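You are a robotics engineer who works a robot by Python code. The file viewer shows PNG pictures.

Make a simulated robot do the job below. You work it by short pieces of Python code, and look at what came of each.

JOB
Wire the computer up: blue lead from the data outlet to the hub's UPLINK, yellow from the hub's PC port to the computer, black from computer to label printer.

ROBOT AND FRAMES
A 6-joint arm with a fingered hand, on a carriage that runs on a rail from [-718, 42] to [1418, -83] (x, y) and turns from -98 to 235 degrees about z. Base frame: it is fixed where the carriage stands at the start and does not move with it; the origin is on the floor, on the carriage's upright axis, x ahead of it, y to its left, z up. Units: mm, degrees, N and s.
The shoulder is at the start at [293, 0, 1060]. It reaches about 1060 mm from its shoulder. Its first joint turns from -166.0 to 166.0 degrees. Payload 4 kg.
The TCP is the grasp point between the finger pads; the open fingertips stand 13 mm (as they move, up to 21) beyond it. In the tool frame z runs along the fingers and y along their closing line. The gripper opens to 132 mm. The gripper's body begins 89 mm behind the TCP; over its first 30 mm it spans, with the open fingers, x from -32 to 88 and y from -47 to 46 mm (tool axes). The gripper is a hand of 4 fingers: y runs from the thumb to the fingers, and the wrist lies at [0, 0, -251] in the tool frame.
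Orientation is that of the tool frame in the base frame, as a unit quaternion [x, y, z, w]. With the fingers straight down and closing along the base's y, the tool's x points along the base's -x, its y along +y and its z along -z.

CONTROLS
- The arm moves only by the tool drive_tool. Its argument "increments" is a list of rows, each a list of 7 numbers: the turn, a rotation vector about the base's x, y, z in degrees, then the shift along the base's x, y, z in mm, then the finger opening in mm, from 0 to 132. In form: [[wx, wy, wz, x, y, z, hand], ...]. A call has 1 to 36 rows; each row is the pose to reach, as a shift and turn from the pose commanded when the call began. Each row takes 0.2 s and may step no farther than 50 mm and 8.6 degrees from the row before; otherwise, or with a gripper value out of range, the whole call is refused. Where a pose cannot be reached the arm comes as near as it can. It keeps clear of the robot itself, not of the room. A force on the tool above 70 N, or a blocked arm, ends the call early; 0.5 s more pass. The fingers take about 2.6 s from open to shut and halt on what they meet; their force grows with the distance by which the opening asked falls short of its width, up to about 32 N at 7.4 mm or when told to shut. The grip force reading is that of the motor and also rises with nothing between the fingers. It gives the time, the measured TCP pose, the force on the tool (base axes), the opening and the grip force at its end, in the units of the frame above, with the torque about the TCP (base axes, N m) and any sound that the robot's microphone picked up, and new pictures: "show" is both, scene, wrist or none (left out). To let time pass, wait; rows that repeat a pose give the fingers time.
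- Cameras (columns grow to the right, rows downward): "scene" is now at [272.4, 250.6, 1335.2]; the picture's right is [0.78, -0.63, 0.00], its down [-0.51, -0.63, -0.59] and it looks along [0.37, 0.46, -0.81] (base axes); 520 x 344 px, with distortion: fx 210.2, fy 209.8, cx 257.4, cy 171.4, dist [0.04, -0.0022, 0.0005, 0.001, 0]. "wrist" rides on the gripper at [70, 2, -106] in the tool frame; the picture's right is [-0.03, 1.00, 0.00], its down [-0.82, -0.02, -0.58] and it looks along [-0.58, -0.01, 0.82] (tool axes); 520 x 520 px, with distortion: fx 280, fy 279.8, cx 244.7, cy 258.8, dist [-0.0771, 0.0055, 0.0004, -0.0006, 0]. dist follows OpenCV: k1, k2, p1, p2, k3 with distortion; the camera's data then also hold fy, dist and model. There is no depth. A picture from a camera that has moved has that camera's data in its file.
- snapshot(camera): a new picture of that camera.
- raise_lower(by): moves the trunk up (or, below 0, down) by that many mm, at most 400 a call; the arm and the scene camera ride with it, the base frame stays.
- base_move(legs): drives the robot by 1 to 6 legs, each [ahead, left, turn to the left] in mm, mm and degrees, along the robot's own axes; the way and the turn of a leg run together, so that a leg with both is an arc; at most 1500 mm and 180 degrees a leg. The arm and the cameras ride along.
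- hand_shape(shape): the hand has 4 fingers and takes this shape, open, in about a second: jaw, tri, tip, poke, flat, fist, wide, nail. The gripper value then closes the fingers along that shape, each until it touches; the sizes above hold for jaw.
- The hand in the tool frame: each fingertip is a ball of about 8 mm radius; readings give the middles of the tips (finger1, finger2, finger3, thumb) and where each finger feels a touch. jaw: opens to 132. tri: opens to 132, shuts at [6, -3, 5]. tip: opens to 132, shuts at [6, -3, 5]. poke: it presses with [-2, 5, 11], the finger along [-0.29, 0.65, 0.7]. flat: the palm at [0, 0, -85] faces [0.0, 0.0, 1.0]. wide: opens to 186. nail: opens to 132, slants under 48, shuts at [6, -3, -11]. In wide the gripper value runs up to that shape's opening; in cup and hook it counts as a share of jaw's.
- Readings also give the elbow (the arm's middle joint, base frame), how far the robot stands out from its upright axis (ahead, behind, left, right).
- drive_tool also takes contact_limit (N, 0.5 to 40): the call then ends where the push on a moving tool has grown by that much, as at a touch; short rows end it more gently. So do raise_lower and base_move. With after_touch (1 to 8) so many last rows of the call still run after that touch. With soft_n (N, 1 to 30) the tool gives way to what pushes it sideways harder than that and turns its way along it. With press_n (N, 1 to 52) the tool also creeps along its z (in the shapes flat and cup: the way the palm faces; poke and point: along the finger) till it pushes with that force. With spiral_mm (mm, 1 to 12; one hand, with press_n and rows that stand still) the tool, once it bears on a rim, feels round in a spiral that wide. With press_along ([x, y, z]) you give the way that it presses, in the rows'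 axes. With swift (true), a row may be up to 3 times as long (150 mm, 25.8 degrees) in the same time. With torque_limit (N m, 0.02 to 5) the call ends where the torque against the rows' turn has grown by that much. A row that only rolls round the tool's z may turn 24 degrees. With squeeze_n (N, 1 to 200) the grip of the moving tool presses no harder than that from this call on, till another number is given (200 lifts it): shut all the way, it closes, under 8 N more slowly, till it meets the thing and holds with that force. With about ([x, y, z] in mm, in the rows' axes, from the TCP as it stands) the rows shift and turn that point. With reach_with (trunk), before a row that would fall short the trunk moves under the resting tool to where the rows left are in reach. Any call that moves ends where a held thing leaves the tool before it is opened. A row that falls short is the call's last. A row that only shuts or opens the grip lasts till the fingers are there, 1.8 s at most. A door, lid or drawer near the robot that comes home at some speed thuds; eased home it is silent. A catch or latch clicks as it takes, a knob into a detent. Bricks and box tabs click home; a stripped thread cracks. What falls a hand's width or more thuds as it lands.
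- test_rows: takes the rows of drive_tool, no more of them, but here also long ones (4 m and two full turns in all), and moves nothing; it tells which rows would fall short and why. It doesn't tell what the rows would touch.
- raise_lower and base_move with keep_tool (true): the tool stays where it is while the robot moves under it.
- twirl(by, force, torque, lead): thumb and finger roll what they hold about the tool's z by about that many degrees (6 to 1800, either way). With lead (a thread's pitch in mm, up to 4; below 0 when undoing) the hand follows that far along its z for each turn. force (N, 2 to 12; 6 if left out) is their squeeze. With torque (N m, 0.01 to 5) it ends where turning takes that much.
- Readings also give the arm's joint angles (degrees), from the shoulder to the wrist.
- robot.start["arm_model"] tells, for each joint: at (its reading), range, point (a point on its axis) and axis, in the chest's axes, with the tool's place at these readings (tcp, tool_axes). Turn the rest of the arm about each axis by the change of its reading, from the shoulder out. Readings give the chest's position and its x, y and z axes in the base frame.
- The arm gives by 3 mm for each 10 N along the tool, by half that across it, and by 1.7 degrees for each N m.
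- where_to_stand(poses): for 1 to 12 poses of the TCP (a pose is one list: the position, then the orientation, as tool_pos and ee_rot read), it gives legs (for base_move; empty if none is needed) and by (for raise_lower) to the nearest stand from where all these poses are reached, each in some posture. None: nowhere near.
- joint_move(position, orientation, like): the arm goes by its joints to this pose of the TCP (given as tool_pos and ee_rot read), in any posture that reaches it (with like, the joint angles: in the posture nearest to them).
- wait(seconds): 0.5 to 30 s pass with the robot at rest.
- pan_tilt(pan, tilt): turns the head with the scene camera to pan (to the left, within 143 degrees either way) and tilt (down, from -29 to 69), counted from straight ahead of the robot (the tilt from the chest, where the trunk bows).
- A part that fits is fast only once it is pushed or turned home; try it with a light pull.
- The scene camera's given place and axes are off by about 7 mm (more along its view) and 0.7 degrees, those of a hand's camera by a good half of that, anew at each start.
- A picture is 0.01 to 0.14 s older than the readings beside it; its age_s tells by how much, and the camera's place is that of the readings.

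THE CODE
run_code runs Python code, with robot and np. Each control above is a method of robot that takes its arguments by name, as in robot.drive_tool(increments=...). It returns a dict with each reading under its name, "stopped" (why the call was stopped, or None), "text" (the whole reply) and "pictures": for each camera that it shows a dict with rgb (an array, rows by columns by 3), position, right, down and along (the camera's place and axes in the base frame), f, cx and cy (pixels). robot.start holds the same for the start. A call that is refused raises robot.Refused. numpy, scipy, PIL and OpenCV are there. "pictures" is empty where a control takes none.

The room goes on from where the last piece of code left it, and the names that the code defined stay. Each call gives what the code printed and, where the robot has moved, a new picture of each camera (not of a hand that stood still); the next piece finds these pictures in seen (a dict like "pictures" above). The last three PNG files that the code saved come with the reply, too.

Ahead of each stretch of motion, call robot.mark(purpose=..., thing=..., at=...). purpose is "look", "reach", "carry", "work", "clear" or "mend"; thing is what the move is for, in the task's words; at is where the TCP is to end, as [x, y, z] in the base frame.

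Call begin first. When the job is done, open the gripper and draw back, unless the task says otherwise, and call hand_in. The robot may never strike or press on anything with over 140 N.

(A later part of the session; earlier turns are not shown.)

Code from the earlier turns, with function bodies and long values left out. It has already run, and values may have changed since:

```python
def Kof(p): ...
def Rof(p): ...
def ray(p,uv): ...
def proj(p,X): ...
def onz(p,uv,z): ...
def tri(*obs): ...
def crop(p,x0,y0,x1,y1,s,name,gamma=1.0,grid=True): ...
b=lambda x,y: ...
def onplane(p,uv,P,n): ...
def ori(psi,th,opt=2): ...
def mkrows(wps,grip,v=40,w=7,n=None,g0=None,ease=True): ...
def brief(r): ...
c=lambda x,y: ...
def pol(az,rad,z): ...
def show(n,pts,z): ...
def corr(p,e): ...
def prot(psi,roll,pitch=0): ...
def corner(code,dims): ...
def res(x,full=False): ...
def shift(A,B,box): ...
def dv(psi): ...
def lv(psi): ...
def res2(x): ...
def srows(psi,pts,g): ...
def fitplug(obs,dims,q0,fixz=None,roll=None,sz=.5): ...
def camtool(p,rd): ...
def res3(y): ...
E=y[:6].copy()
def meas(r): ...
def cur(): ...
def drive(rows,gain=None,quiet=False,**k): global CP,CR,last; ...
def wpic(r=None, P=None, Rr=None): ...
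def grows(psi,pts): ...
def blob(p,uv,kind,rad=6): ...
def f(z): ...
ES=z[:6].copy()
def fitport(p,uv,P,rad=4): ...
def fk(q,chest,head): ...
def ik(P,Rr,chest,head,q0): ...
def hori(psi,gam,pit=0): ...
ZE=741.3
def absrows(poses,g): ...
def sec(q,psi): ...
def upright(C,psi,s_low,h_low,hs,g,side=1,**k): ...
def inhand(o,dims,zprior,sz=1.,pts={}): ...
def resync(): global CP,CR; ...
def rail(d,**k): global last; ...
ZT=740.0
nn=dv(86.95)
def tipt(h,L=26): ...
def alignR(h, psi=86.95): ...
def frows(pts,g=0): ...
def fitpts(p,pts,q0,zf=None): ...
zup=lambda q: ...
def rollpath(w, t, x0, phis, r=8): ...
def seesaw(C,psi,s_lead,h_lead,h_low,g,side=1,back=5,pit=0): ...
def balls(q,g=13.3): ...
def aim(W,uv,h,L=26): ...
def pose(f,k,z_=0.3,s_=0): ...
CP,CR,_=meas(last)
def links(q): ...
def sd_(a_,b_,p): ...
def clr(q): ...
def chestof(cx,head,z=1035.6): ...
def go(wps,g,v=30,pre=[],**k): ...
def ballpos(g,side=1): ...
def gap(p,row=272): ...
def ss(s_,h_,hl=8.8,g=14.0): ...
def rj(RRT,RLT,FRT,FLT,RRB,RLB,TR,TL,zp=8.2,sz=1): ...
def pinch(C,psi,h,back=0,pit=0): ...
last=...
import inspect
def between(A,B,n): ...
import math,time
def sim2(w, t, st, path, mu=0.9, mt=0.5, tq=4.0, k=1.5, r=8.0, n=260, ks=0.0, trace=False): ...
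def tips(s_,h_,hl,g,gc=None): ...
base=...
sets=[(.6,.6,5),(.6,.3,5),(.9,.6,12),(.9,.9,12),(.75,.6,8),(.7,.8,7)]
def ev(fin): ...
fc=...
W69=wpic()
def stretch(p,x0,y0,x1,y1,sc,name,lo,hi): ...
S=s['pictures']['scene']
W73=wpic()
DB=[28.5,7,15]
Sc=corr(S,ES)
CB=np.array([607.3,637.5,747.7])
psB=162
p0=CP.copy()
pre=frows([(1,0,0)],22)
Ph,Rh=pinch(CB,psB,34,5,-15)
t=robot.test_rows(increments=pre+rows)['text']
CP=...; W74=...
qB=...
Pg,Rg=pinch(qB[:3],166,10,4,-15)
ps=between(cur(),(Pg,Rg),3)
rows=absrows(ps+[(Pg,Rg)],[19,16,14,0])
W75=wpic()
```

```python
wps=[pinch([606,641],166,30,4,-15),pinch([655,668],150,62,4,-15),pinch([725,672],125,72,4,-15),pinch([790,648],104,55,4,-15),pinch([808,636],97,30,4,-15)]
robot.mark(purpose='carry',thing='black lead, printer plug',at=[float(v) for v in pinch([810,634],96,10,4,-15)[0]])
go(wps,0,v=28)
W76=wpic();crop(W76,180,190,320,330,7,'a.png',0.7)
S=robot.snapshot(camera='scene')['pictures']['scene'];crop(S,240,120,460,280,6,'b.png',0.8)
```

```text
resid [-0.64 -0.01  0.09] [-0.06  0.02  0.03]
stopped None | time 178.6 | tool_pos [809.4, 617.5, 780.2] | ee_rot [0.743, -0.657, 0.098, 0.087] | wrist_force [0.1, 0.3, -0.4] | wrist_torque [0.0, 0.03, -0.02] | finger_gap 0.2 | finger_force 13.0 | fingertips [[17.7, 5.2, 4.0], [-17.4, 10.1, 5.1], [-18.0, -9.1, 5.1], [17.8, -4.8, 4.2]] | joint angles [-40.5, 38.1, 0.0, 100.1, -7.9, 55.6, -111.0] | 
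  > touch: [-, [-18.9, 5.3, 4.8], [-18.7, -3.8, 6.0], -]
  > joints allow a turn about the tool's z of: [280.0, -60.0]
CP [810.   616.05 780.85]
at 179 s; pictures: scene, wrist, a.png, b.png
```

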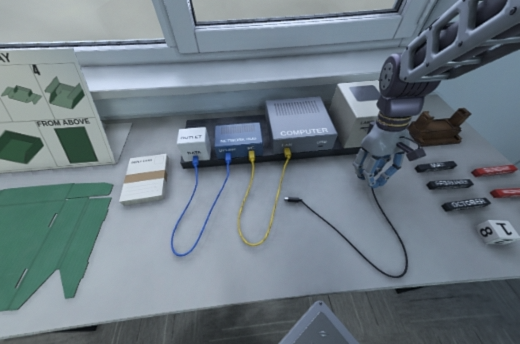

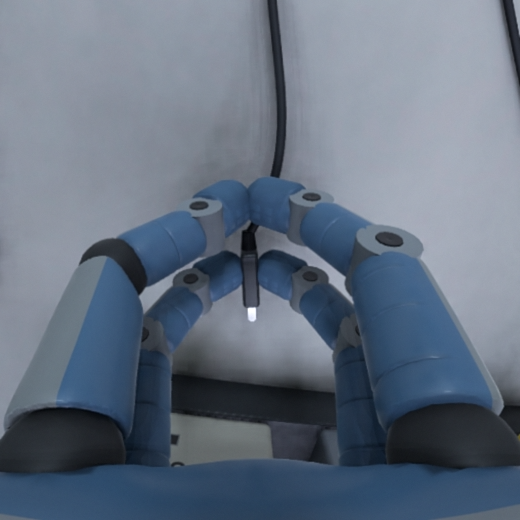

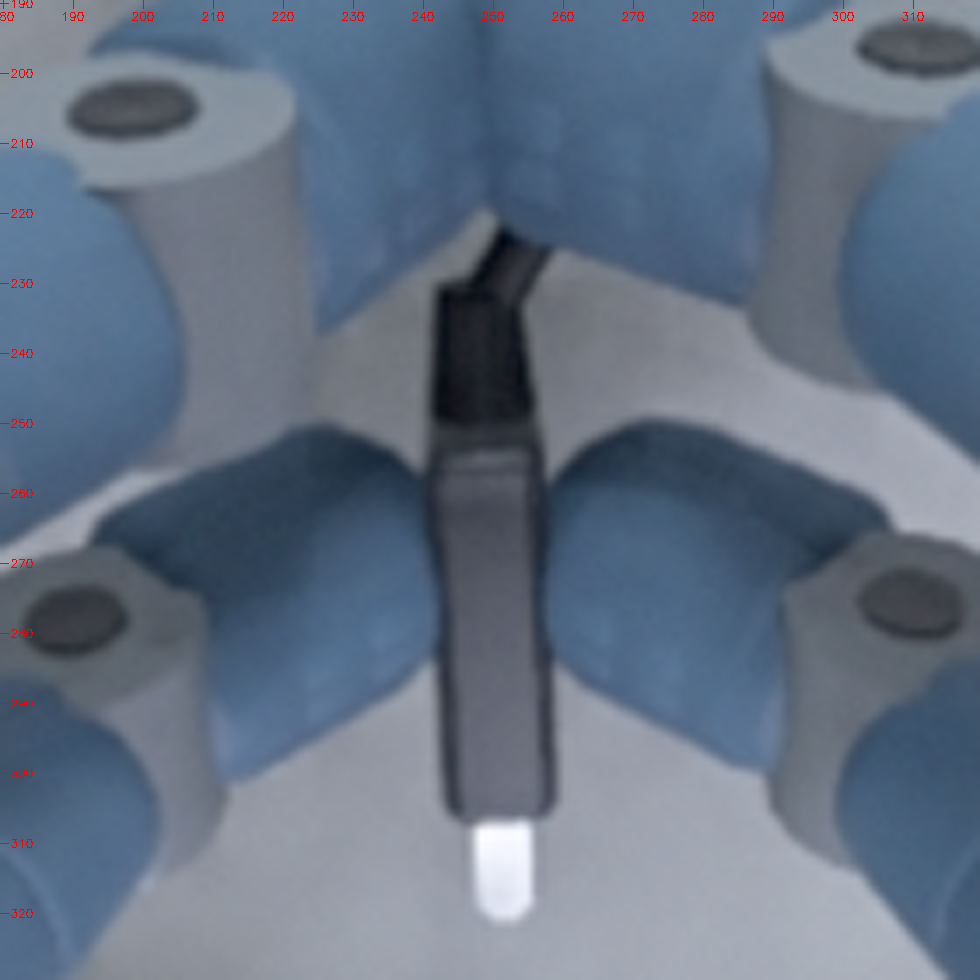

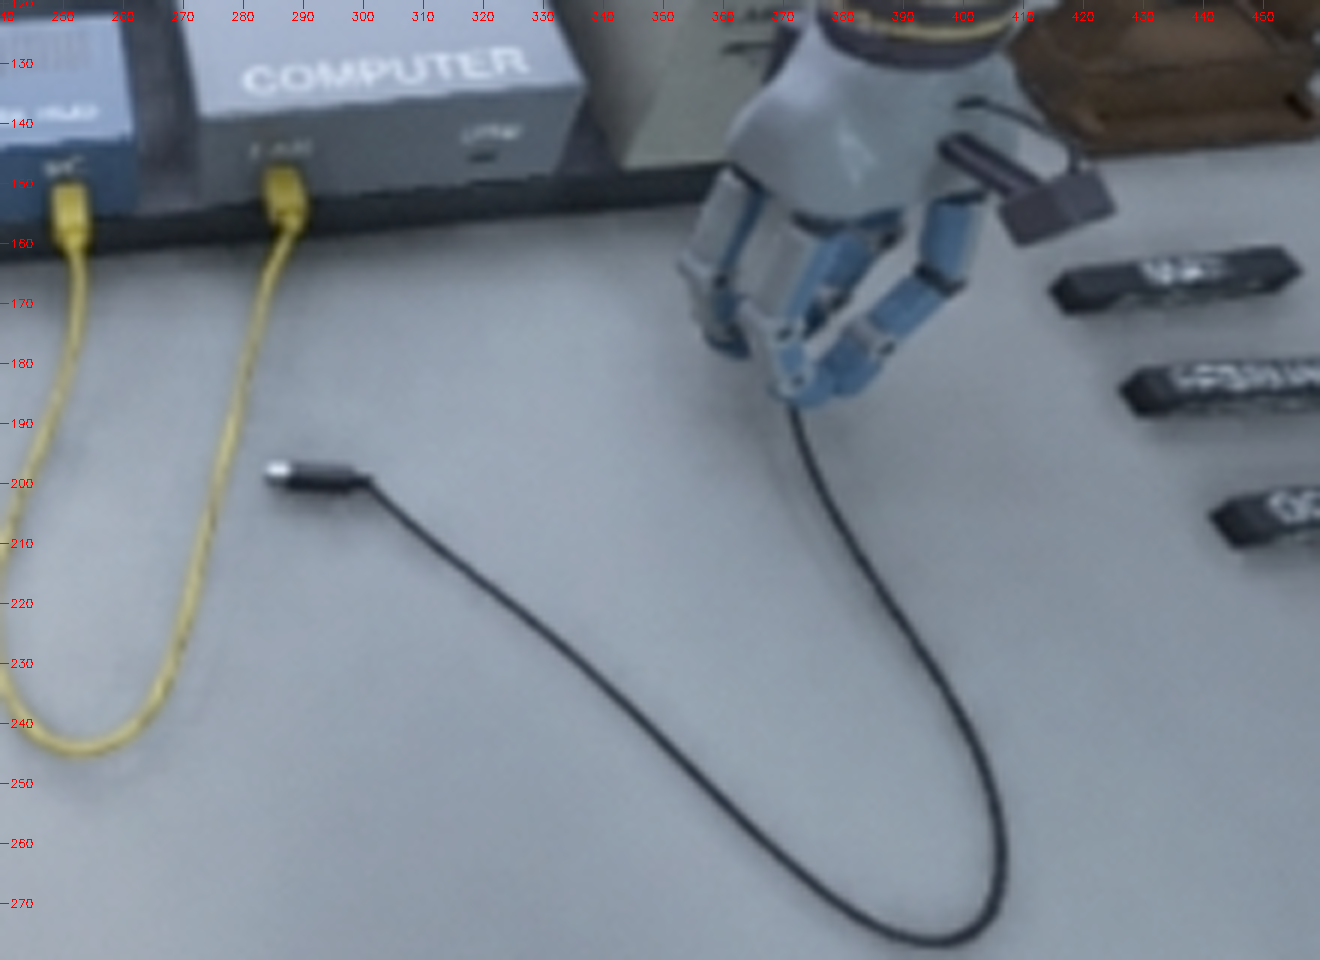

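```python
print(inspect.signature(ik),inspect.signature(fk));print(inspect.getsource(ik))
w_,t_=7,15.3
for x0 in(0.3,):
    print(np.round(rollpath(w_,t_,x0,[0,10,20,30,40,50,60,70,80,90]),1).tolist())
def usbpath(g=17,dip=1.8,x0=.3,ds=0):
    RP=rollpath(w_,t_,x0,[0,12,24,36,48,60,72,82,90])
    p=[tips(RP[0][0],RP[0][1]+1,11.6,g)]+[tips(s_+ds,h_-dip,8.6,g) for s_,h_ in RP]
    return p,RP
for dip in(1.2,2,2.8):
  p,RP=usbpath(dip=dip)
  for ps_ in sets+[(.6,.3,1),(.9,.6,2),(.6,.6,12)]:
    o=sim2(w_,t_,(0,t_/2,0),p,*ps_);print(dip,ps_,[(float(a),b) for a,b,c,d in o][1::2],o[-1])
```

```text
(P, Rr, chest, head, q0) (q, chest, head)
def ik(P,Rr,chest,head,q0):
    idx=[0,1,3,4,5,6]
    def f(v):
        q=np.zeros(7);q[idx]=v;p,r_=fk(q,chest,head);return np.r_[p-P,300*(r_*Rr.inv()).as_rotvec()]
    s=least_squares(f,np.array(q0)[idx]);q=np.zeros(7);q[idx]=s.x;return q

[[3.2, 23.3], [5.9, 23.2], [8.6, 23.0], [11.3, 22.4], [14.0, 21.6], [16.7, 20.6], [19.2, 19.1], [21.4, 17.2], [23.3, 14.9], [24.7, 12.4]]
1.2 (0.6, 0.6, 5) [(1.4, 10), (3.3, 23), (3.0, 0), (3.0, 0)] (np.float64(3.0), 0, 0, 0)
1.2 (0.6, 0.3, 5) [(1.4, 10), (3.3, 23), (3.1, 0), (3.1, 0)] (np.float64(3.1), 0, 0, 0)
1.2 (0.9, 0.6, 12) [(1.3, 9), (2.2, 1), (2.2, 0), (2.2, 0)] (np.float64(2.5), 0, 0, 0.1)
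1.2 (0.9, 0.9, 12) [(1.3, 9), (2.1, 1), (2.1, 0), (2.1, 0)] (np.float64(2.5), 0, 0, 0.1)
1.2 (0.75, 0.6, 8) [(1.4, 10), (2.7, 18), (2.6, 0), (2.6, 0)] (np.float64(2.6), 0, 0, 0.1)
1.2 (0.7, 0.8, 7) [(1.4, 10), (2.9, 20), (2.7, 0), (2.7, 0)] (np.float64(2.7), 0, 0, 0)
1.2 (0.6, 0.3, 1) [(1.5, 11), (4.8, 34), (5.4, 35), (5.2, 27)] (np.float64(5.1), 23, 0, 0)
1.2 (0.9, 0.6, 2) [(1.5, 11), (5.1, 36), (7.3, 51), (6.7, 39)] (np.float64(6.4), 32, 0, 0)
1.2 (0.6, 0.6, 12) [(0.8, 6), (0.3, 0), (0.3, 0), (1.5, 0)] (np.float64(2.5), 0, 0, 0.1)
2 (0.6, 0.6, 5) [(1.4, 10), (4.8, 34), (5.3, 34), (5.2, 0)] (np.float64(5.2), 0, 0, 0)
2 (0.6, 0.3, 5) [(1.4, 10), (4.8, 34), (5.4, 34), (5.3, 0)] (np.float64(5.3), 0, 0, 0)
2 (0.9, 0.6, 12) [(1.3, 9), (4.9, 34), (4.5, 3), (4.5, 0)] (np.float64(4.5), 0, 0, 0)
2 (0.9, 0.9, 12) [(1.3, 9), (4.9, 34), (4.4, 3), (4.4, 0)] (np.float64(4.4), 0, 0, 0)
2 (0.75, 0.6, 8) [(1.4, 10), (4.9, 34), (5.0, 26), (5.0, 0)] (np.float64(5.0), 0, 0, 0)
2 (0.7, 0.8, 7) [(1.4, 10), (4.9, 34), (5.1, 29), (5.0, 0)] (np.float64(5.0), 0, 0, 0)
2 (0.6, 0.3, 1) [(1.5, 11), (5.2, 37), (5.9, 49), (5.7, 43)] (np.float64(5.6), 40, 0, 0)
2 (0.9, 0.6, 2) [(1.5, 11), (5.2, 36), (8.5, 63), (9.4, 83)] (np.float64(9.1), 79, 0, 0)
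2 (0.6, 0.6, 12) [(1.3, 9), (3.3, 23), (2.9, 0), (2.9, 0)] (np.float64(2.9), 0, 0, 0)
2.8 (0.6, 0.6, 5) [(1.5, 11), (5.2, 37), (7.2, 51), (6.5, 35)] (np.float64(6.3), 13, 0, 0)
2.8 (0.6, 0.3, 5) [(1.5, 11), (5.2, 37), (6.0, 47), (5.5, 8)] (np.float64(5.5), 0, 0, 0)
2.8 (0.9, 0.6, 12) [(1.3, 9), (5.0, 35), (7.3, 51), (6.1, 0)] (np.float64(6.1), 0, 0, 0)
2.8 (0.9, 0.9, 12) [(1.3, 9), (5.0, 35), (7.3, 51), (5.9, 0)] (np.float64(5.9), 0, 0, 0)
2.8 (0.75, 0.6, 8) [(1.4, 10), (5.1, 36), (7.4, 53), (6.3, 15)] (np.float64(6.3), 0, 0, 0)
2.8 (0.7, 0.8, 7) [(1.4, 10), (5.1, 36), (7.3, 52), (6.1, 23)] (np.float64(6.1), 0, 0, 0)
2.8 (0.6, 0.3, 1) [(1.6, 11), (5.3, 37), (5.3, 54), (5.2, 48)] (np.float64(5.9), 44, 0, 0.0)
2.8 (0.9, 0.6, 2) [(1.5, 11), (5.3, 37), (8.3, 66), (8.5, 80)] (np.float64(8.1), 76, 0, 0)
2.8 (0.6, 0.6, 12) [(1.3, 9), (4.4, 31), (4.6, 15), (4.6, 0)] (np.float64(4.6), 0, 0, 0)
at 179 s; pictures: none, as the robot has not moved
```

```python
def simv(w,t,paths,PR,n=700,st=None,re=0.7,r=8.):
    # paths: (M,K,4); PR: dict of arrays (M,)
    M,K,_=paths.shape;mu,mt,tq,k=PR['mu'],PR['mt'],PR['tq'],PR['k']
    C=paths+np.stack([PR['es'],PR['eh'],PR['es']+PR['eg'],PR['eh']],1)[:,None,:]
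    x=np.zeros(M);z=np.full(M,t/2);ph=np.zeros(M)
    if st is not None: x,z,ph=[np.array(v,float)*np.ones(M) for v in st]
    Bx=C[:,0,[0,2]].T.copy();Bz=C[:,0,[1,3]].T.copy();kc=10.;a=.03;Ig=(w*w+t*t)/4
    hw,ht=w/2-re,t/2-re;U=np.array([hw,hw,-hw,-hw])[:,None];V=np.array([-ht,ht,-ht,ht])[:,None]
    f4=np.zeros((4,M));f2=np.zeros((2,M));dx=np.zeros(M);dz=dx.copy();dp=dx.copy();dBx=np.zeros((2,M));dBz=dBx.copy();out=[]
    gam=np.arctan2(C[:,:,1]-C[:,:,3],C[:,:,0]-C[:,:,2]);nm=int(n*.85)
    for i in range(1,K):
        c=C[:,i-1].T.copy();dc=(C[:,i]-C[:,i-1]).T/nm;dg=-(gam[:,i]-gam[:,i-1])/nm
        for j in range(n):
            mv=j<nm
            if mv: c+=dc
            sn,cs=np.sin(ph),np.cos(ph)
            rx=U*cs+V*sn;rz=V*cs-U*sn-re;N=kc*np.maximum(0,-(z+rz));lim=mt*N
            f4=np.minimum(lim,np.maximum(-lim,f4-kc*(dx+dp*rz)))
            Fx=f4.sum(0);Fz=N.sum(0)-.04;T=(f4*rz-N*rx).sum(0)-tq*np.clip(ph/.3,-1,1)
            gx=k*(c[[0,2]]-Bx);gz=k*(c[[1,3]]-Bz)+kc*np.maximum(0,r-Bz)
            ex,ez=Bx-x,Bz-z;lu=ex*cs-ez*sn;lw=ex*sn+ez*cs
            du=lu-np.clip(lu,-hw,hw);dw=lw-np.clip(lw,-ht,ht);d=np.hypot(du,dw)+1e-9
            nx=(du*cs+dw*sn)/d;nz=(dw*cs-du*sn)/d;Nb=kc*np.maximum(0,r+re-d);rx=ex-nx*(d-re);rz=ez-nz*(d-re)
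            rel=(dBx-dx-dp*rz)*nz-(dBz-dz+dp*rx)*nx
            if mv: rel=rel-r*dg
            lim=mu*Nb;f2=np.minimum(lim,np.maximum(-lim,f2+kc*rel))
            fx=f2*nz-Nb*nx;fz=-Nb*nz-f2*nx;Fx+=fx.sum(0);Fz+=fz.sum(0);T+=(fx*rz-fz*rx).sum(0)
            dBx=a*(gx-fx);dBz=a*(gz-fz);Bx+=dBx;Bz+=dBz;dx=a*Fx;dz=a*Fz;dp=a*T/Ig;x=x+dx;z=z+dz;ph=ph+dp
        out.append(np.stack([x,np.degrees(ph),Nb[0],Nb[1],Bx[0],Bz[0],z],1))
    return np.stack(out,1)
def ens(M,seed=0,e=1.):
    g_=np.random.default_rng(seed);u_=lambda a,b:g_.uniform(a,b,M)
    return dict(mu=u_(.7,1.2),mt=u_(.35,.9),tq=u_(.5,10),k=u_(1.1,2.5),es=u_(-1,1)*e,eh=u_(-.7,.7)*e,eg=u_(-.7,.7)*e)
PRs=ens(120)
def evalp(p,w,t,PR=PRs,**k):
    o=simv(w,t,np.repeat(np.array(p)[None],len(PR['mu']),0),PR,**k);return o
t0=time.time()
o=evalp(base+fc,12,14);print(np.round(np.percentile(o[:,:,1],[10,50,90],axis=0)),(abs(o[:,-1,1]-90)<12).mean(),time.time()-t0)
def usbp(dl=2.5,th=.6,x0=.5,g=17.5):
    ph_=[0,12,24,36,48,60,72,82,90];RP=rollpath(w_,t_,x0,ph_);p=[tips(RP[0][0],RP[0][1]+1,11.6,g)]
    for f_,(s_,h_) in zip(ph_,RP):
        a_=np.radians(min(f_*th,50));p.append(tips(s_-dl*np.sin(a_),h_-dl*np.cos(a_),8.6,g))
    s_,h_=p[-1][:2]
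    p+=[tips(s_+1.2,9.2,8.4,16,15),tips(s_+2.2,8,8,15,13),tips(s_+2.2,7.4,7.4,15,5)]
    return p
for kw in(dict(),dict(dl=3.3),dict(x0=1.5),dict(x0=2.5),dict(th=.9,x0=1.5)):
    o=evalp(usbp(**kw),w_,t_);print(kw,'\n',np.round(np.percentile(o[:,:,1],[10,50,90],axis=0)),(abs(o[:,-1,1]-90)<12).mean(),np.round(np.percentile(o[:,-1,5],[10,50,90]),1))
```

```text
[[ 1.  8. 16. 25. 26. 30. 30.  0.  0.  0.  0.  0.  0.  0.  0.]
 [ 1.  9. 17. 27. 35. 42. 50. 58. 63. 68. 75. 81. 87. 88. 89.]
 [ 1.  9. 18. 28. 36. 43. 51. 60. 65. 74. 81. 89. 90. 90. 90.]] 0.7916666666666666 2.843997001647949
{} 
 [[ 1. 10. 21. 32. 43. 50. 52.  7.  0.  0.  0.  0.]
 [ 1. 11. 22. 33. 44. 55. 66. 77. 84. 90. 90. 90.]
 [ 1. 11. 22. 34. 45. 57. 72. 81. 88. 90. 90. 90.]] 0.7416666666666667 [7.9 8.1 8.7]
{'dl': 3.3} 
 [[ 1.  9. 20. 31. 42. 53. 63. 51. 18.  2.  0.  0.]
 [ 1. 10. 21. 32. 43. 54. 66. 79. 86. 88. 85. 85.]
 [ 1. 11. 22. 33. 44. 59. 74. 83. 90. 90. 90. 90.]] 0.6166666666666667 [7.8 8.  8.7]
{'x0': 1.5} 
 [[ 0. 10. 20. 32. 43. 54. 64. 59. 52. 41. 27. 10.]
 [ 1. 10. 21. 33. 44. 56. 67. 79. 86. 90. 90. 90.]
 [ 1. 11. 22. 34. 45. 60. 74. 83. 90. 90. 90. 90.]] 0.85 [7.9 8.4 9.1]
{'x0': 2.5} 
 [[-0.  9. 20. 32. 44. 55. 65. 75. 84. 90. 90. 90.]
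 [ 0. 10. 21. 33. 45. 56. 68. 80. 88. 91. 90. 90.]
 [ 0. 10. 22. 34. 46. 61. 75. 84. 90. 91. 91. 91.]] 0.9333333333333333 [ 8.1  9.  10.1]
{'th': 0.9, 'x0': 1.5} 
 [[ 0.  9. 19. 30. 41. 51. 57. 54. 48. 21.  6.  4.]
 [ 1. 10. 20. 31. 42. 54. 66. 78. 86. 90. 90. 90.]
 [ 1. 10. 21. 32. 43. 55. 73. 83. 90. 90. 90. 90.]] 0.825 [7.9 8.4 9.1]
at 179 s; pictures: none, as the robot has not moved
```

```python
PH=[0,15,30,45,58,70,81,90]
def usbq(v,raw=False):
    x0,d0,d1,a1,g,s1,h1,s2,h2,g1,g2,s3=v
    RP=rollpath(w_,t_,x0,PH);L=[(RP[0][0],RP[0][1]+1,11.6,g,g)]
    for f_,(s_,h_) in zip(PH,RP):
        a_=np.radians(a1*f_/90);dl=d0+(d1-d0)*f_/90;L.append((s_-dl*np.sin(a_),max(8.7,h_-dl*np.cos(a_)),8.6,g,g))
    L+=[(s1,h1,8.4,g,g),(s2,h2,min(8.2,h2),g,g1),(s3,7.6,7.6,g,g2),(s3,7.4,7.4,g,5)]
    if raw: return L
    return [tips(*l) for l in L]
def score(o):
    ok=np.exp(-((o[:,-1,1]-90)/14)**2)*(np.minimum(o[:,-1,2],o[:,-1,3])>2)*np.clip(1-(o[:,-1,5]-8.1)/2.5,0,1)
    return ok-0.03*np.maximum(0,o[:,:-1,2].max(1)-6.5)
mean=np.array([2.3,2.2,2.5,45,17.5,25,10.5,26.5,8.8,16,14,27.5]);sd=np.array([.7,.4,.6,15,1,1.2,.8,1.2,.6,1,1,1.2])
rng=np.random.default_rng(1)
def gen(mean,sd,seed,P_=24,M=50):
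    PRe=ens(M,seed);V_=mean+sd*rng.standard_normal((P_,len(mean)));V_[0]=mean;V_[:,0]=np.clip(V_[:,0],0,5);V_[:,6]=np.maximum(V_[:,6],8.5);V_[:,8]=np.maximum(V_[:,8],7.5)
    paths=np.repeat(np.array([usbq(v) for v in V_]),M,0);PRa={k:np.tile(x,P_) for k,x in PRe.items()}
    sc=score(simv(w_,t_,paths,PRa,n=600)).reshape(P_,M).mean(1);e_=V_[np.argsort(-sc)[:6]]
    print(np.round([sc[0],sc.max()],2),np.round(e_.mean(0),1));return .3*mean+.7*e_.mean(0),.6*sd+.4*e_.std(0)*1.1
t0=time.time()
for it in range(8):
    mean,sd=gen(mean,sd,it)
    if time.time()-t0>45:break
print(time.time()-t0)
```

```text
[0.08 0.38] [ 2.7  2.   2.2 55.  17.9 24.1 10.5 26.5  8.2 16.1 13.2 27.9]
[0.03 0.11] [ 2.5  2.   1.8 59.7 17.3 23.8 10.3 27.3  8.5 15.8 13.8 27.3]
[0.12 0.49] [ 2.5  2.1  1.6 62.8 17.2 22.3  9.7 26.4  8.5 16.  13.5 26.7]
[0.11 0.6 ] [ 2.4  2.3  1.8 64.7 17.3 21.5  9.9 26.2  8.4 14.9 13.6 25.8]
[0.16 0.75] [ 2.3  2.1  1.8 55.6 18.  21.4 10.2 26.   8.3 14.1 13.4 25.8]
[0.38 0.77] [ 2.6  2.5  1.7 59.8 19.2 21.7 10.2 25.2  8.5 14.  13.  27.3]
[0.8  0.82] [ 2.8  2.3  1.7 64.6 18.7 22.1 10.  25.6  8.5 13.5 13.2 27. ]
[0.79 0.82] [ 2.7  2.2  1.7 63.3 18.9 21.8  9.8 25.5  8.4 13.3 13.2 27.7]
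35.47537422180176
at 179 s; pictures: none, as the robot has not moved
```

```python
sd=np.maximum(sd,np.array([.4,.25,.3,6,.6,.7,.4,.7,.3,.6,.6,.8]))
for it in range(8,16): mean,sd=gen(mean,sd,it,M=64)
print(np.round(usbq(mean,True),1))
PRb=ens(300,99);o=evalp(usbq(mean),w_,t_,PRb,n=900);sc=score(o);print(sc.mean())
for nm,i in dict(x=0,phi=1,NL=2,NR=3,bx=4,bz=5).items(): print(nm,np.round(np.percentile(o[:,:,i],[5,50,95],axis=0),1).tolist())
for k in PRb: print(k,np.round([sc[PRb[k]<np.percentile(PRb[k],25)].mean(),sc[PRb[k]>np.percentile(PRb[k],75)].mean()],2))
```

```text
[0.87 0.9 ] [ 2.6  2.4  1.9 65.8 18.6 21.8  9.9 25.5  8.4 13.1 13.1 27.3]
[0.87 0.92] [ 2.5  2.4  1.8 68.3 19.  21.6 10.3 25.2  8.5 12.9 13.  27.7]
[0.79 0.82] [ 2.9  2.5  2.  62.  18.9 21.8 10.5 25.3  8.5 12.9 13.  27.3]
[0.86 0.9 ] [ 2.6  2.5  2.  66.3 18.8 21.7 10.2 25.2  8.5 12.8 13.1 27.5]
[0.91 0.92] [ 2.7  2.4  1.9 68.6 18.7 21.5 10.5 25.1  8.4 12.7 13.  27.7]
[0.9  0.92] [ 2.8  2.6  1.9 60.1 18.7 21.6 11.  25.2  8.5 12.4 12.9 27.5]
[0.9  0.92] [ 2.7  2.6  1.9 66.5 18.9 21.7 10.6 25.1  8.5 12.4 13.1 27.4]
[0.92 0.93] [ 2.7  2.6  1.9 73.2 18.8 21.4 11.4 25.   8.7 12.1 13.  27.8]
[[ 0.8 24.3 11.6 18.8 18.8]
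 [ 0.8 20.7  8.6 18.8 18.8]
 [ 4.4 21.3  8.6 18.8 18.8]
 [ 8.2 21.4  8.6 18.8 18.8]
 [12.2 20.8  8.6 18.8 18.8]
 [15.3 19.4  8.6 18.8 18.8]
 [17.9 17.5  8.6 18.8 18.8]
 [19.8 15.3  8.6 18.8 18.8]
 [21.1 13.2  8.6 18.8 18.8]
 [21.5 11.2  8.4 18.8 18.8]
 [25.1  8.7  8.2 18.8 12.2]
 [27.7  7.6  7.6 18.8 13. ]
 [27.7  7.4  7.4 18.8  5. ]]
0.8788209163814834
x [[-0.0, 1.6, 3.6, 5.6, 5.3, 5.8, 5.0, 4.5, 4.0, 5.3, 7.6, 8.8], [0.0, 1.7, 3.7, 5.8, 7.3, 8.4, 8.5, 8.6, 8.4, 8.5, 9.6, 9.7], [0.1, 1.8, 3.8, 5.9, 7.4, 8.6, 9.4, 9.4, 8.9, 8.9, 10.5, 10.6]]
phi [[-0.2, 11.3, 25.3, 40.1, 51.9, 61.5, 45.4, 33.4, 15.3, 4.2, 3.0, 1.7], [0.1, 12.2, 26.6, 41.4, 53.4, 64.4, 76.2, 84.7, 90.1, 91.1, 89.8, 89.8], [0.6, 13.1, 27.6, 42.5, 59.3, 70.8, 80.7, 88.6, 90.7, 91.9, 90.2, 90.2]]
NL [[2.2, 1.7, 1.2, 0.8, 0.2, 0.0, 0.0, 0.0, 0.0, 0.0, 0.0, 1.2], [3.6, 2.7, 2.2, 2.0, 1.7, 1.6, 0.9, 0.7, 1.2, 2.9, 0.4, 6.4], [5.3, 4.1, 3.6, 3.4, 3.1, 2.7, 2.4, 1.8, 2.3, 4.5, 1.0, 8.3]]
NR [[0.0, 0.0, 0.0, 0.0, 0.0, 0.0, 0.0, 0.0, 0.0, 0.0, 0.1, 1.3], [0.0, 0.0, 0.0, 0.0, 0.0, 0.0, 0.0, 0.0, 0.0, 0.0, 1.3, 7.3], [0.0, 0.0, 0.0, 0.0, 0.0, 0.0, 0.0, 0.0, 0.0, 1.1, 2.4, 9.6]]
bx [[-0.0, 3.2, 7.3, 11.5, 14.9, 17.3, 19.2, 20.4, 20.8, 21.4, 24.2, 22.1], [1.0, 4.3, 8.3, 12.4, 15.7, 18.4, 20.3, 21.4, 21.8, 22.3, 25.1, 24.4], [1.9, 5.2, 9.1, 13.2, 16.5, 19.1, 21.1, 22.2, 22.6, 23.2, 25.8, 25.3]]
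bz [[22.5, 22.6, 22.5, 21.4, 19.7, 17.3, 14.9, 12.9, 11.2, 9.1, 7.9, 7.8], [22.8, 23.0, 22.9, 22.0, 20.4, 18.3, 15.8, 13.6, 12.0, 10.8, 8.0, 8.0], [23.0, 23.3, 23.3, 22.5, 20.9, 19.0, 16.7, 14.4, 12.5, 11.7, 8.6, 8.6]]
mu [0.83 0.87]
mt [0.84 0.89]
tq [0.86 0.79]
k [0.8  0.93]
es [0.91 0.82]
eh [0.93 0.75]
eg [0.89 0.88]
at 179 s; pictures: none, as the robot has not moved
```

```python
UP=usbq(mean,True)
CA0=np.array([598.,604,747.7]);ch=np.array(last['chest position']);q0=last['joint angles']
for dx_ in(0,60):
  for side in(1,-1):
    for pit in(0,-6):
        out=[]
        for (s_,h_,hl,g,gc) in [UP[1],UP[5],UP[8],UP[-1]]:
            P_,R_=seesaw(CA0,167,s_,h_,hl,g,side,5,pit);qq=ik(P_,R_,ch+dx_*dv(-3.35),30.1,[-60,33,0,112,-20*side,40,-160]);out.append(np.round(qq[[0,4,5,6]]).tolist())
        print(dx_,side,pit,out)
```

```text
0 1 0 [[-57.0, 4.0, 57.0, -173.0], [-57.0, 4.0, 53.0, -173.0], [-58.0, 2.0, 39.0, -171.0], [-59.0, -0.0, 28.0, -168.0]]
0 1 -6 [[-59.0, -2.0, 59.0, -167.0], [-60.0, -2.0, 55.0, -166.0], [-61.0, -6.0, 41.0, -161.0], [-63.0, -11.0, 30.0, -154.0]]
0 -1 0 [[-62.0, -101.0, 5.0, -64.0], [-62.0, -52.0, 6.0, -114.0], [-60.0, -5.0, 19.0, -162.0], [-59.0, 0.0, 29.0, -168.0]]
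0 -1 -6 [[-67.0, -81.0, 12.0, -81.0], [-65.0, -61.0, 13.0, -102.0], [-63.0, -21.0, 23.0, -144.0], [-62.0, -11.0, 32.0, -156.0]]
60 1 0 [[-63.0, 6.0, 57.0, -168.0], [-64.0, 6.0, 53.0, -168.0], [-65.0, 4.0, 39.0, -165.0], [-67.0, 0.0, 28.0, -160.0]]
60 1 -6 [[-65.0, 1.0, 60.0, -163.0], [-66.0, 0.0, 55.0, -162.0], [-68.0, -4.0, 42.0, -156.0], [-70.0, -10.0, 32.0, -148.0]]
60 -1 0 [[-72.0, -83.0, 8.0, -73.0], [-70.0, -53.0, 9.0, -105.0], [-68.0, -8.0, 20.0, -152.0], [-66.0, 0.0, 30.0, -161.0]]
60 -1 -6 [[-75.0, -70.0, 16.0, -83.0], [-74.0, -55.0, 16.0, -99.0], [-71.0, -21.0, 25.0, -137.0], [-69.0, -10.0, 34.0, -149.0]]
at 179 s; pictures: none, as the robot has not moved
```

```python
Pd,Rd=pinch([809,635],97,10.3,4,-15)
robot.mark(purpose='carry',thing='black lead, printer plug',at=[float(v) for v in Pd])
ps=between(cur(),(Pd,Rd),3);ps=[ps[0],((ps[1][0]+Pd)/2,Rd),(Pd,Rd),(Pd,Rd)]
drive(absrows(ps,[0,0,0,19.5]))
W77=wpic();crop(W77,180,190,320,330,7,'a.png',0.7)
PIT=-5
Ph,Rh=seesaw(CA0,167,2,33,20.5,18.8,1,5,PIT)
robot.mark(purpose='reach',thing='black lead, computer plug',at=[float(v) for v in Ph])
go([(Pd+[0,0,22],Rd),(np.array([770,612,800.]),hori(110,3,-13)),(np.array([670,606,800.]),hori(150,15,-8)),(Ph,Rh)],19.5,v=32)
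W78=wpic();crop(W78,180,190,320,330,7,'b.png',0.7);print(gap(W78))
```

```text
resid [-0.28 -0.67 -0.41] [-0.07  0.03  0.11]
stopped None | time 180.3 | tool_pos [810.8, 613.6, 760.3] | ee_rot [0.743, -0.656, 0.098, 0.087] | wrist_force [0.4, -0.3, -1.2] | wrist_torque [0.01, -0.03, 0.02] | finger_gap 19.6 | finger_force 0.1 | fingertips [[18.4, 16.9, 5.2], [-18.2, 18.2, 4.8], [-17.8, -19.2, 4.9], [18.4, -17.0, 5.2]] | joint angles [-40.3, 39.8, 0.0, 100.6, -8.2, 53.4, -110.8] | 
  > joints allow a turn about the tool's z of: [280.0, -60.0]
CP [811.38 614.89 760.98]
resid [ 1.   -0.7   0.38] [-0.08 -0.23 -0.25]
stopped None | time 183.3 | tool_pos [624.2, 615.2, 774.4] | ee_rot [0.977, -0.106, 0.024, 0.183] | wrist_force [-0.7, -0.2, -0.7] | wrist_torque [0.03, 0.0, -0.02] | finger_gap 19.8 | finger_force 0.1 | fingertips [[18.4, 16.9, 5.2], [-18.2, 18.2, 4.8], [-18.1, -18.2, 4.4], [18.1, -17.8, 4.7]] | joint angles [-58.8, 38.7, 0.0, 101.9, -1.0, 60.5, -168.1] | 
  > joints allow a turn about the tool's z of: [340.0, 0.0]
CP [624.42 614.94 774.45]
[56, 55, 55, 54, 50, 43, 33, 24, 17, 15, 15, 15, 15, 15, 15, 16, 16, 15, 15, 14, 15, 15, 14, 14, 13, 13, 13, 13, 13, 12, 11, 10, 10, 9, 9, 9, 10, 11, 13, 16, 15, 12, 9, 8, 8, 10, 17, 29, 41, 49, 54, 55, 55, 55, 55, 54]
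at 183 s; pictures: scene, wrist, a.png, b.png
```

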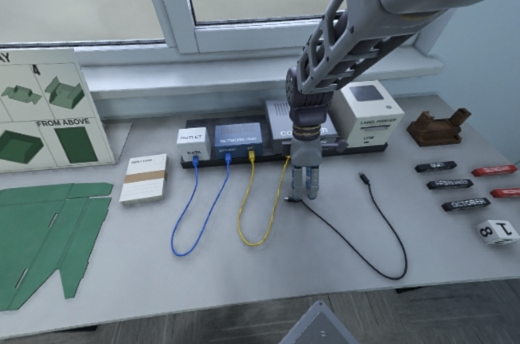

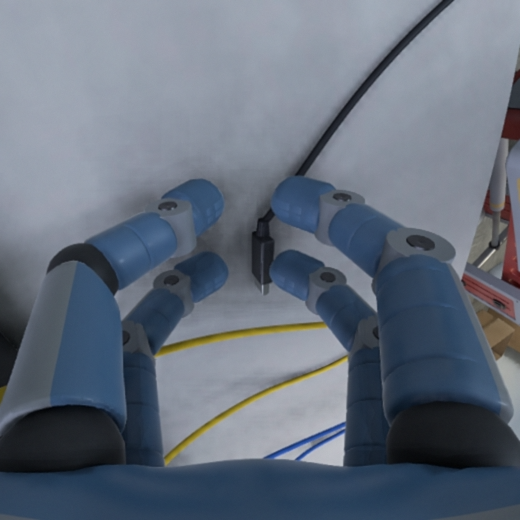

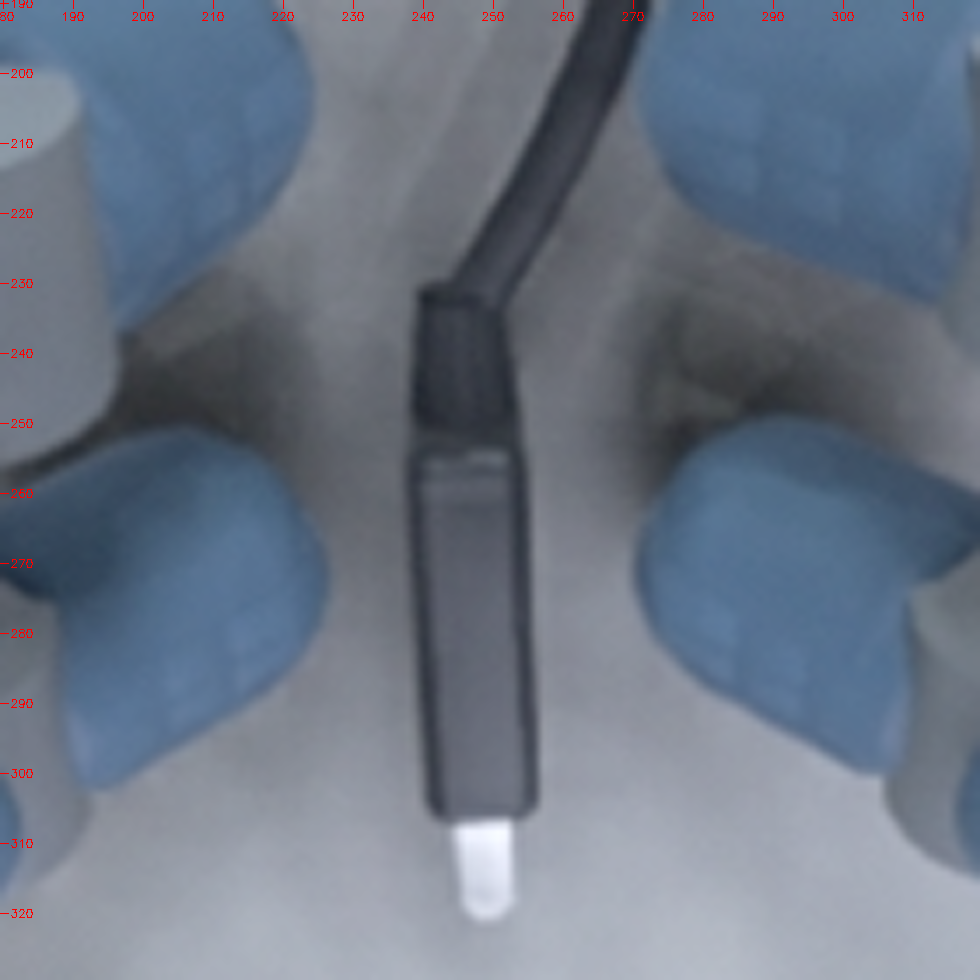

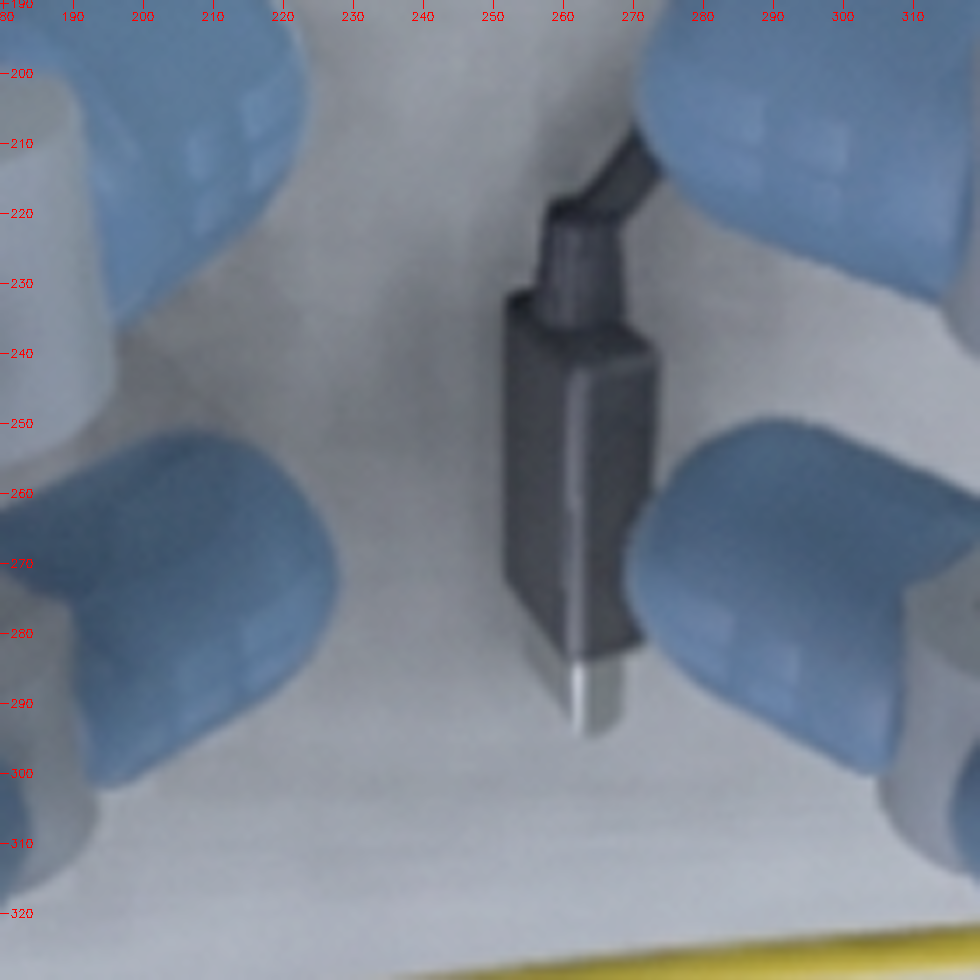

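```python
oA=dict(RRT=(261.3,242.3),RLT=(273.8,240),FRT=(261.5,284.3),FLT=(272.3,281.8),RRB=(251.8,231.5),FRB=(251.5,272.5))
qA=fitplug([(W78,oA)],DB,[598,604,747,167,0,0],ZT+7.6,0)
qA2=fitplug([(W78,oA)],[28,6.6,14.5],[598,604,747,167,0,0],ZT+7.6,0)
qA3=fitplug([(W78,oA)],DB,[598,604,747,167,0,0],ZT+8.9,0,sz=.2)
balls(qA,19.2);balls(qA3,19.2)
qB=fitplug([(W77,dict(RRT=(238,254.5),RLT=(254.5,254.5),FRT=(240.5,306.5),FLT=(256.5,306.3)))],DB,[809,635,747,97,0,0],ZT+7.6,0)
```

```text
fit [597.13 603.28 747.32 167.16   0.03  -0.63] rms 0.67
fit [597.28 603.42 747.55 166.84  -0.72  -0.34] rms 0.54
fit [598.22 603.7  748.84 167.42   0.21  -0.93] rms 0.84
ball s,h,along [ 1.57 33.29 -6.41]
ball s,h,along [-32.02  20.64  -6.65]
ball s,h,along [ 2.25 33.29 -5.44]
ball s,h,along [-31.35  20.64  -5.82]
fit [810.62 634.74 747.53  98.     0.61  -0.73] rms 0.94
at 183 s; pictures: none, as the robot has not moved
```

```python
CA=np.array([597.6,603.5,747.6]);psi=167.2;G=19.5;gg=19.2
def su(s_,h_,hl=8.6,g=None,back=5): return seesaw(CA,psi,s_,h_,hl,gg if g is None else g,1,back,PIT)
poses=[su(1.2,28,16),su(1.0,23.8,11.8),su(1.0,20.7,8.6),su(4.4,21.0),su(8.2,21.1)]
robot.mark(purpose='work',thing='black lead, computer plug: roll it flat',at=[float(v) for v in poses[-1][0]])
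rows=absrows(poses,G);t=robot.test_rows(increments=rows)['text'];print(t[:80])
if t.startswith('every'):
    drive(rows)
    W79=wpic();crop(W79,190,200,310,320,7,'a.png',0.6)
```

```text
every row is in reach
fingertips at the last pose, as now bent (base frame): [[6
resid [0.49 1.67 0.81] [-0.05  0.25  0.06]
stopped None | time 184.8 | tool_pos [622.9, 610.6, 762.6] | ee_rot [0.978, -0.101, 0.021, 0.181] | wrist_force [-1.0, -1.3, 5.1] | wrist_torque [-0.1, 0.09, 0.05] | finger_gap 20.0 | finger_force 0.2 | fingertips [[18.4, 16.9, 5.2], [-19.0, 21.0, 6.3], [-18.1, -18.2, 4.4], [18.1, -17.8, 4.7]] | joint angles [-59.0, 39.3, 0.0, 103.0, -0.6, 58.6, -168.6] | 
  > touch: [-, [-20.7, 18.3, 11.6], -, -]
  > joints allow a turn about the tool's z of: [340.0, 0.0]
CP [622.07 609.57 762.49]
at 185 s; pictures: scene, wrist, a.png
```

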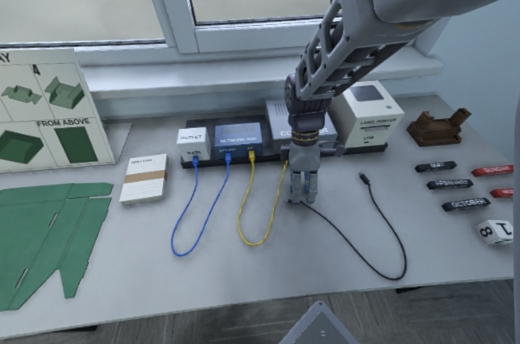

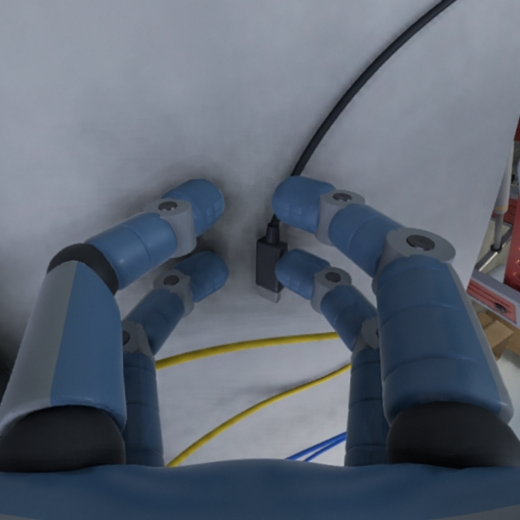

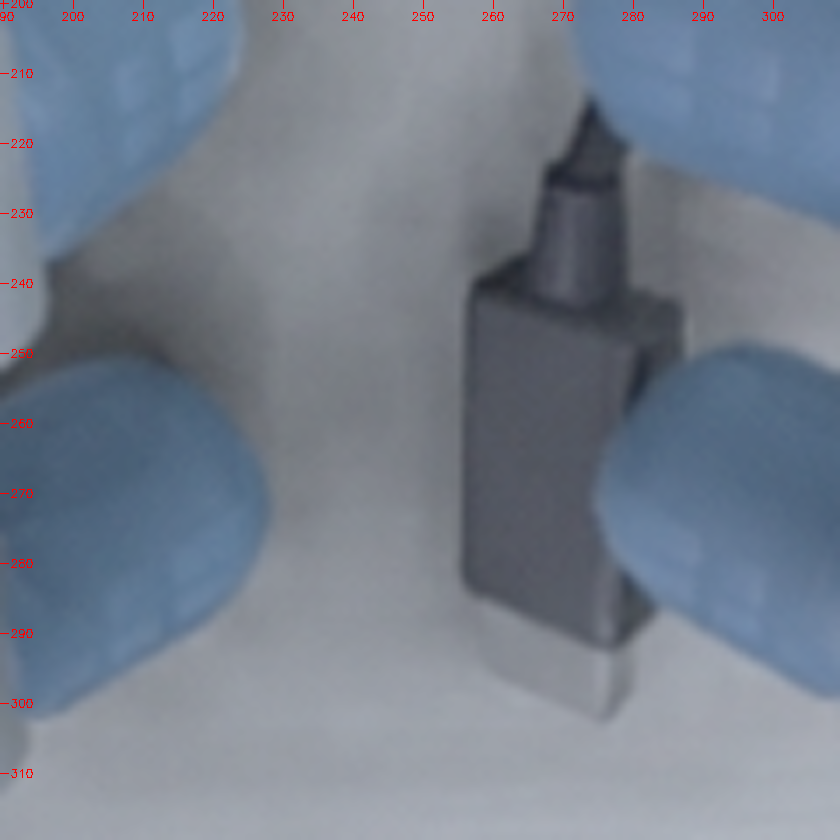

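```python
DB=[28.3,6.8,14.8]
def rep(W,o,ph0):
    q_=fitplug([(W,o)],DB,[*(CA[:2]+5*lv(psi)[:2]),747,psi,-ph0,0]);
    # slide the fit along the view ray till its lowest edge is on the table
    ph=np.radians(-q_[4]);zc=ZT+.5+DB[1]/2*abs(np.sin(ph))+DB[2]/2*abs(np.cos(ph))
    q2_=fitplug([(W,o)],DB,q_,zc,None)
    for v in(q_,q2_): print('  s,along,z,yaw,roll',np.round([(v[:3]-CA)@lv(psi),(v[:3]-CA)@dv(psi),v[2]-ZT,v[3]-psi,-v[4]],1))
    for i in(1,2):
        b_=CP+CR.apply(last['fingertips'][i]);print('  tip s,along,h',np.round([(b_-CA)@lv(psi),(b_-CA)@dv(psi),b_[2]-ZE],1))
    return q2_
rep(W79,dict(RRT=(280.5,248.5),RLT=(287.5,243),FRT=(277.3,292.8),FLT=(284,286.5),RRB=(256.3,240.5),FRB=(255.3,283)),30)
```

```text
fit [596.51 597.48 747.14 167.15 -32.76  -2.25] rms 0.26
fit [597.35 597.85 748.29 167.03 -32.23  -1.46] rms 0.63
  s,along,z,yaw,roll [ 6.1 -0.3  7.1 -0.1 32.8]
  s,along,z,yaw,roll [ 5.6 -1.   8.3 -0.2 32.2]
  tip s,along,h [11.1 -4.2 21.1]
  tip s,along,h [-26.3  -4.9   9.3]
at 185 s; pictures: none, as the robot has not moved
```

```python
poses=[su(11.8,20.6),su(14.7,19.2),su(17.2,17.3)]
drive(absrows(poses,G))
W80=wpic();crop(W80,190,200,310,320,7,'a.png',0.6)
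```

```text
resid [-0.59 -0.21  1.15] [-0.08  0.3   0.1 ]
stopped None | time 186.1 | tool_pos [619.8, 599.6, 762.5] | ee_rot [0.986, -0.104, 0.027, 0.127] | wrist_force [0.3, -3.3, 4.6] | wrist_torque [-0.04, 0.13, 0.02] | finger_gap 19.8 | finger_force 0.1 | fingertips [[18.5, 18.2, 5.4], [-17.9, 18.1, 4.6], [-18.1, -18.2, 4.4], [18.1, -17.8, 4.7]] | joint angles [-59.8, 35.4, 0.0, 109.9, -2.0, 49.6, -166.3] | 
  > touch: [-, [-19.2, 13.1, 7.6], -, -]
  > joints allow a turn about the tool's z of: [330.0, 0.0]
CP [619.79 600.22 760.89]
at 186 s; pictures: scene, wrist, a.png
```

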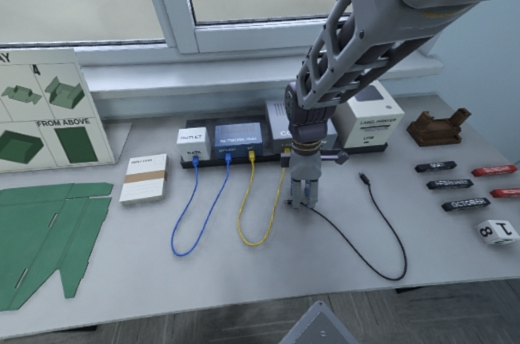

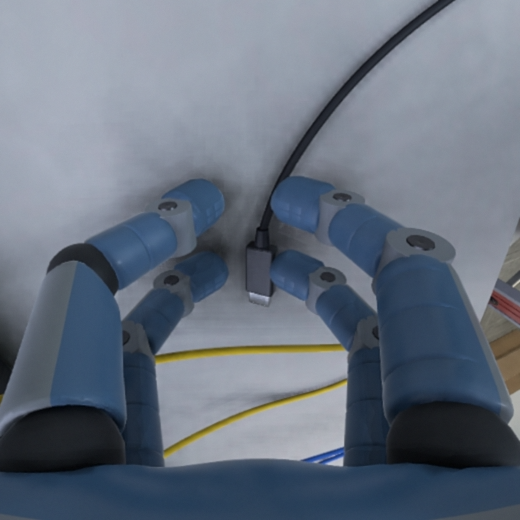

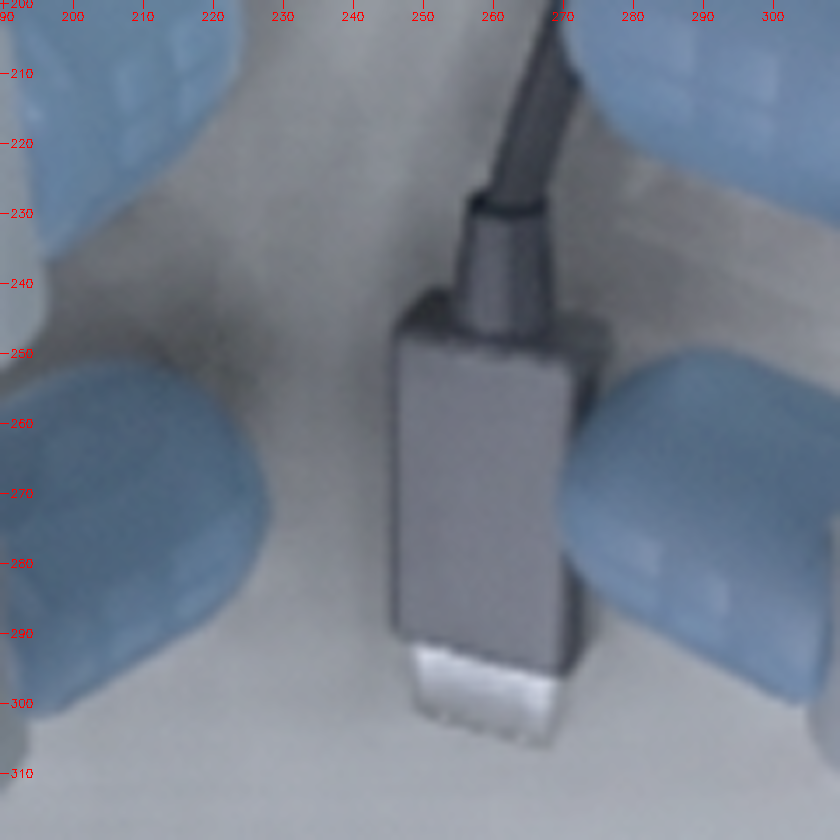

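```python
qq=rep(W80,dict(RRT=(271,251.8),RLT=(277,245.8),FRT=(270.3,296.5),RRB=(245.7,247),FRB=(245.5,290.5),RLB=(251.5,240.8)),60)
print(np.round(o[:,5,:].mean(0),1))
```

```text
fit [593.12 595.73 742.89 166.46 -49.37   1.08] rms 0.67
fit [596.29 596.36 747.46 167.53 -48.11  -0.5 ] rms 0.98
  s,along,z,yaw,roll [ 8.6  2.6  2.9 -0.7 49.4]
  s,along,z,yaw,roll [ 7.3 -0.3  7.5  0.3 48.1]
  tip s,along,h [17.3 -4.9 18.1]
  tip s,along,h [-17.9  -4.7   9.4]
[ 7.9 62.4  1.5  0.  18.3 18.3  6.1]
at 186 s; pictures: none, as the robot has not moved
```

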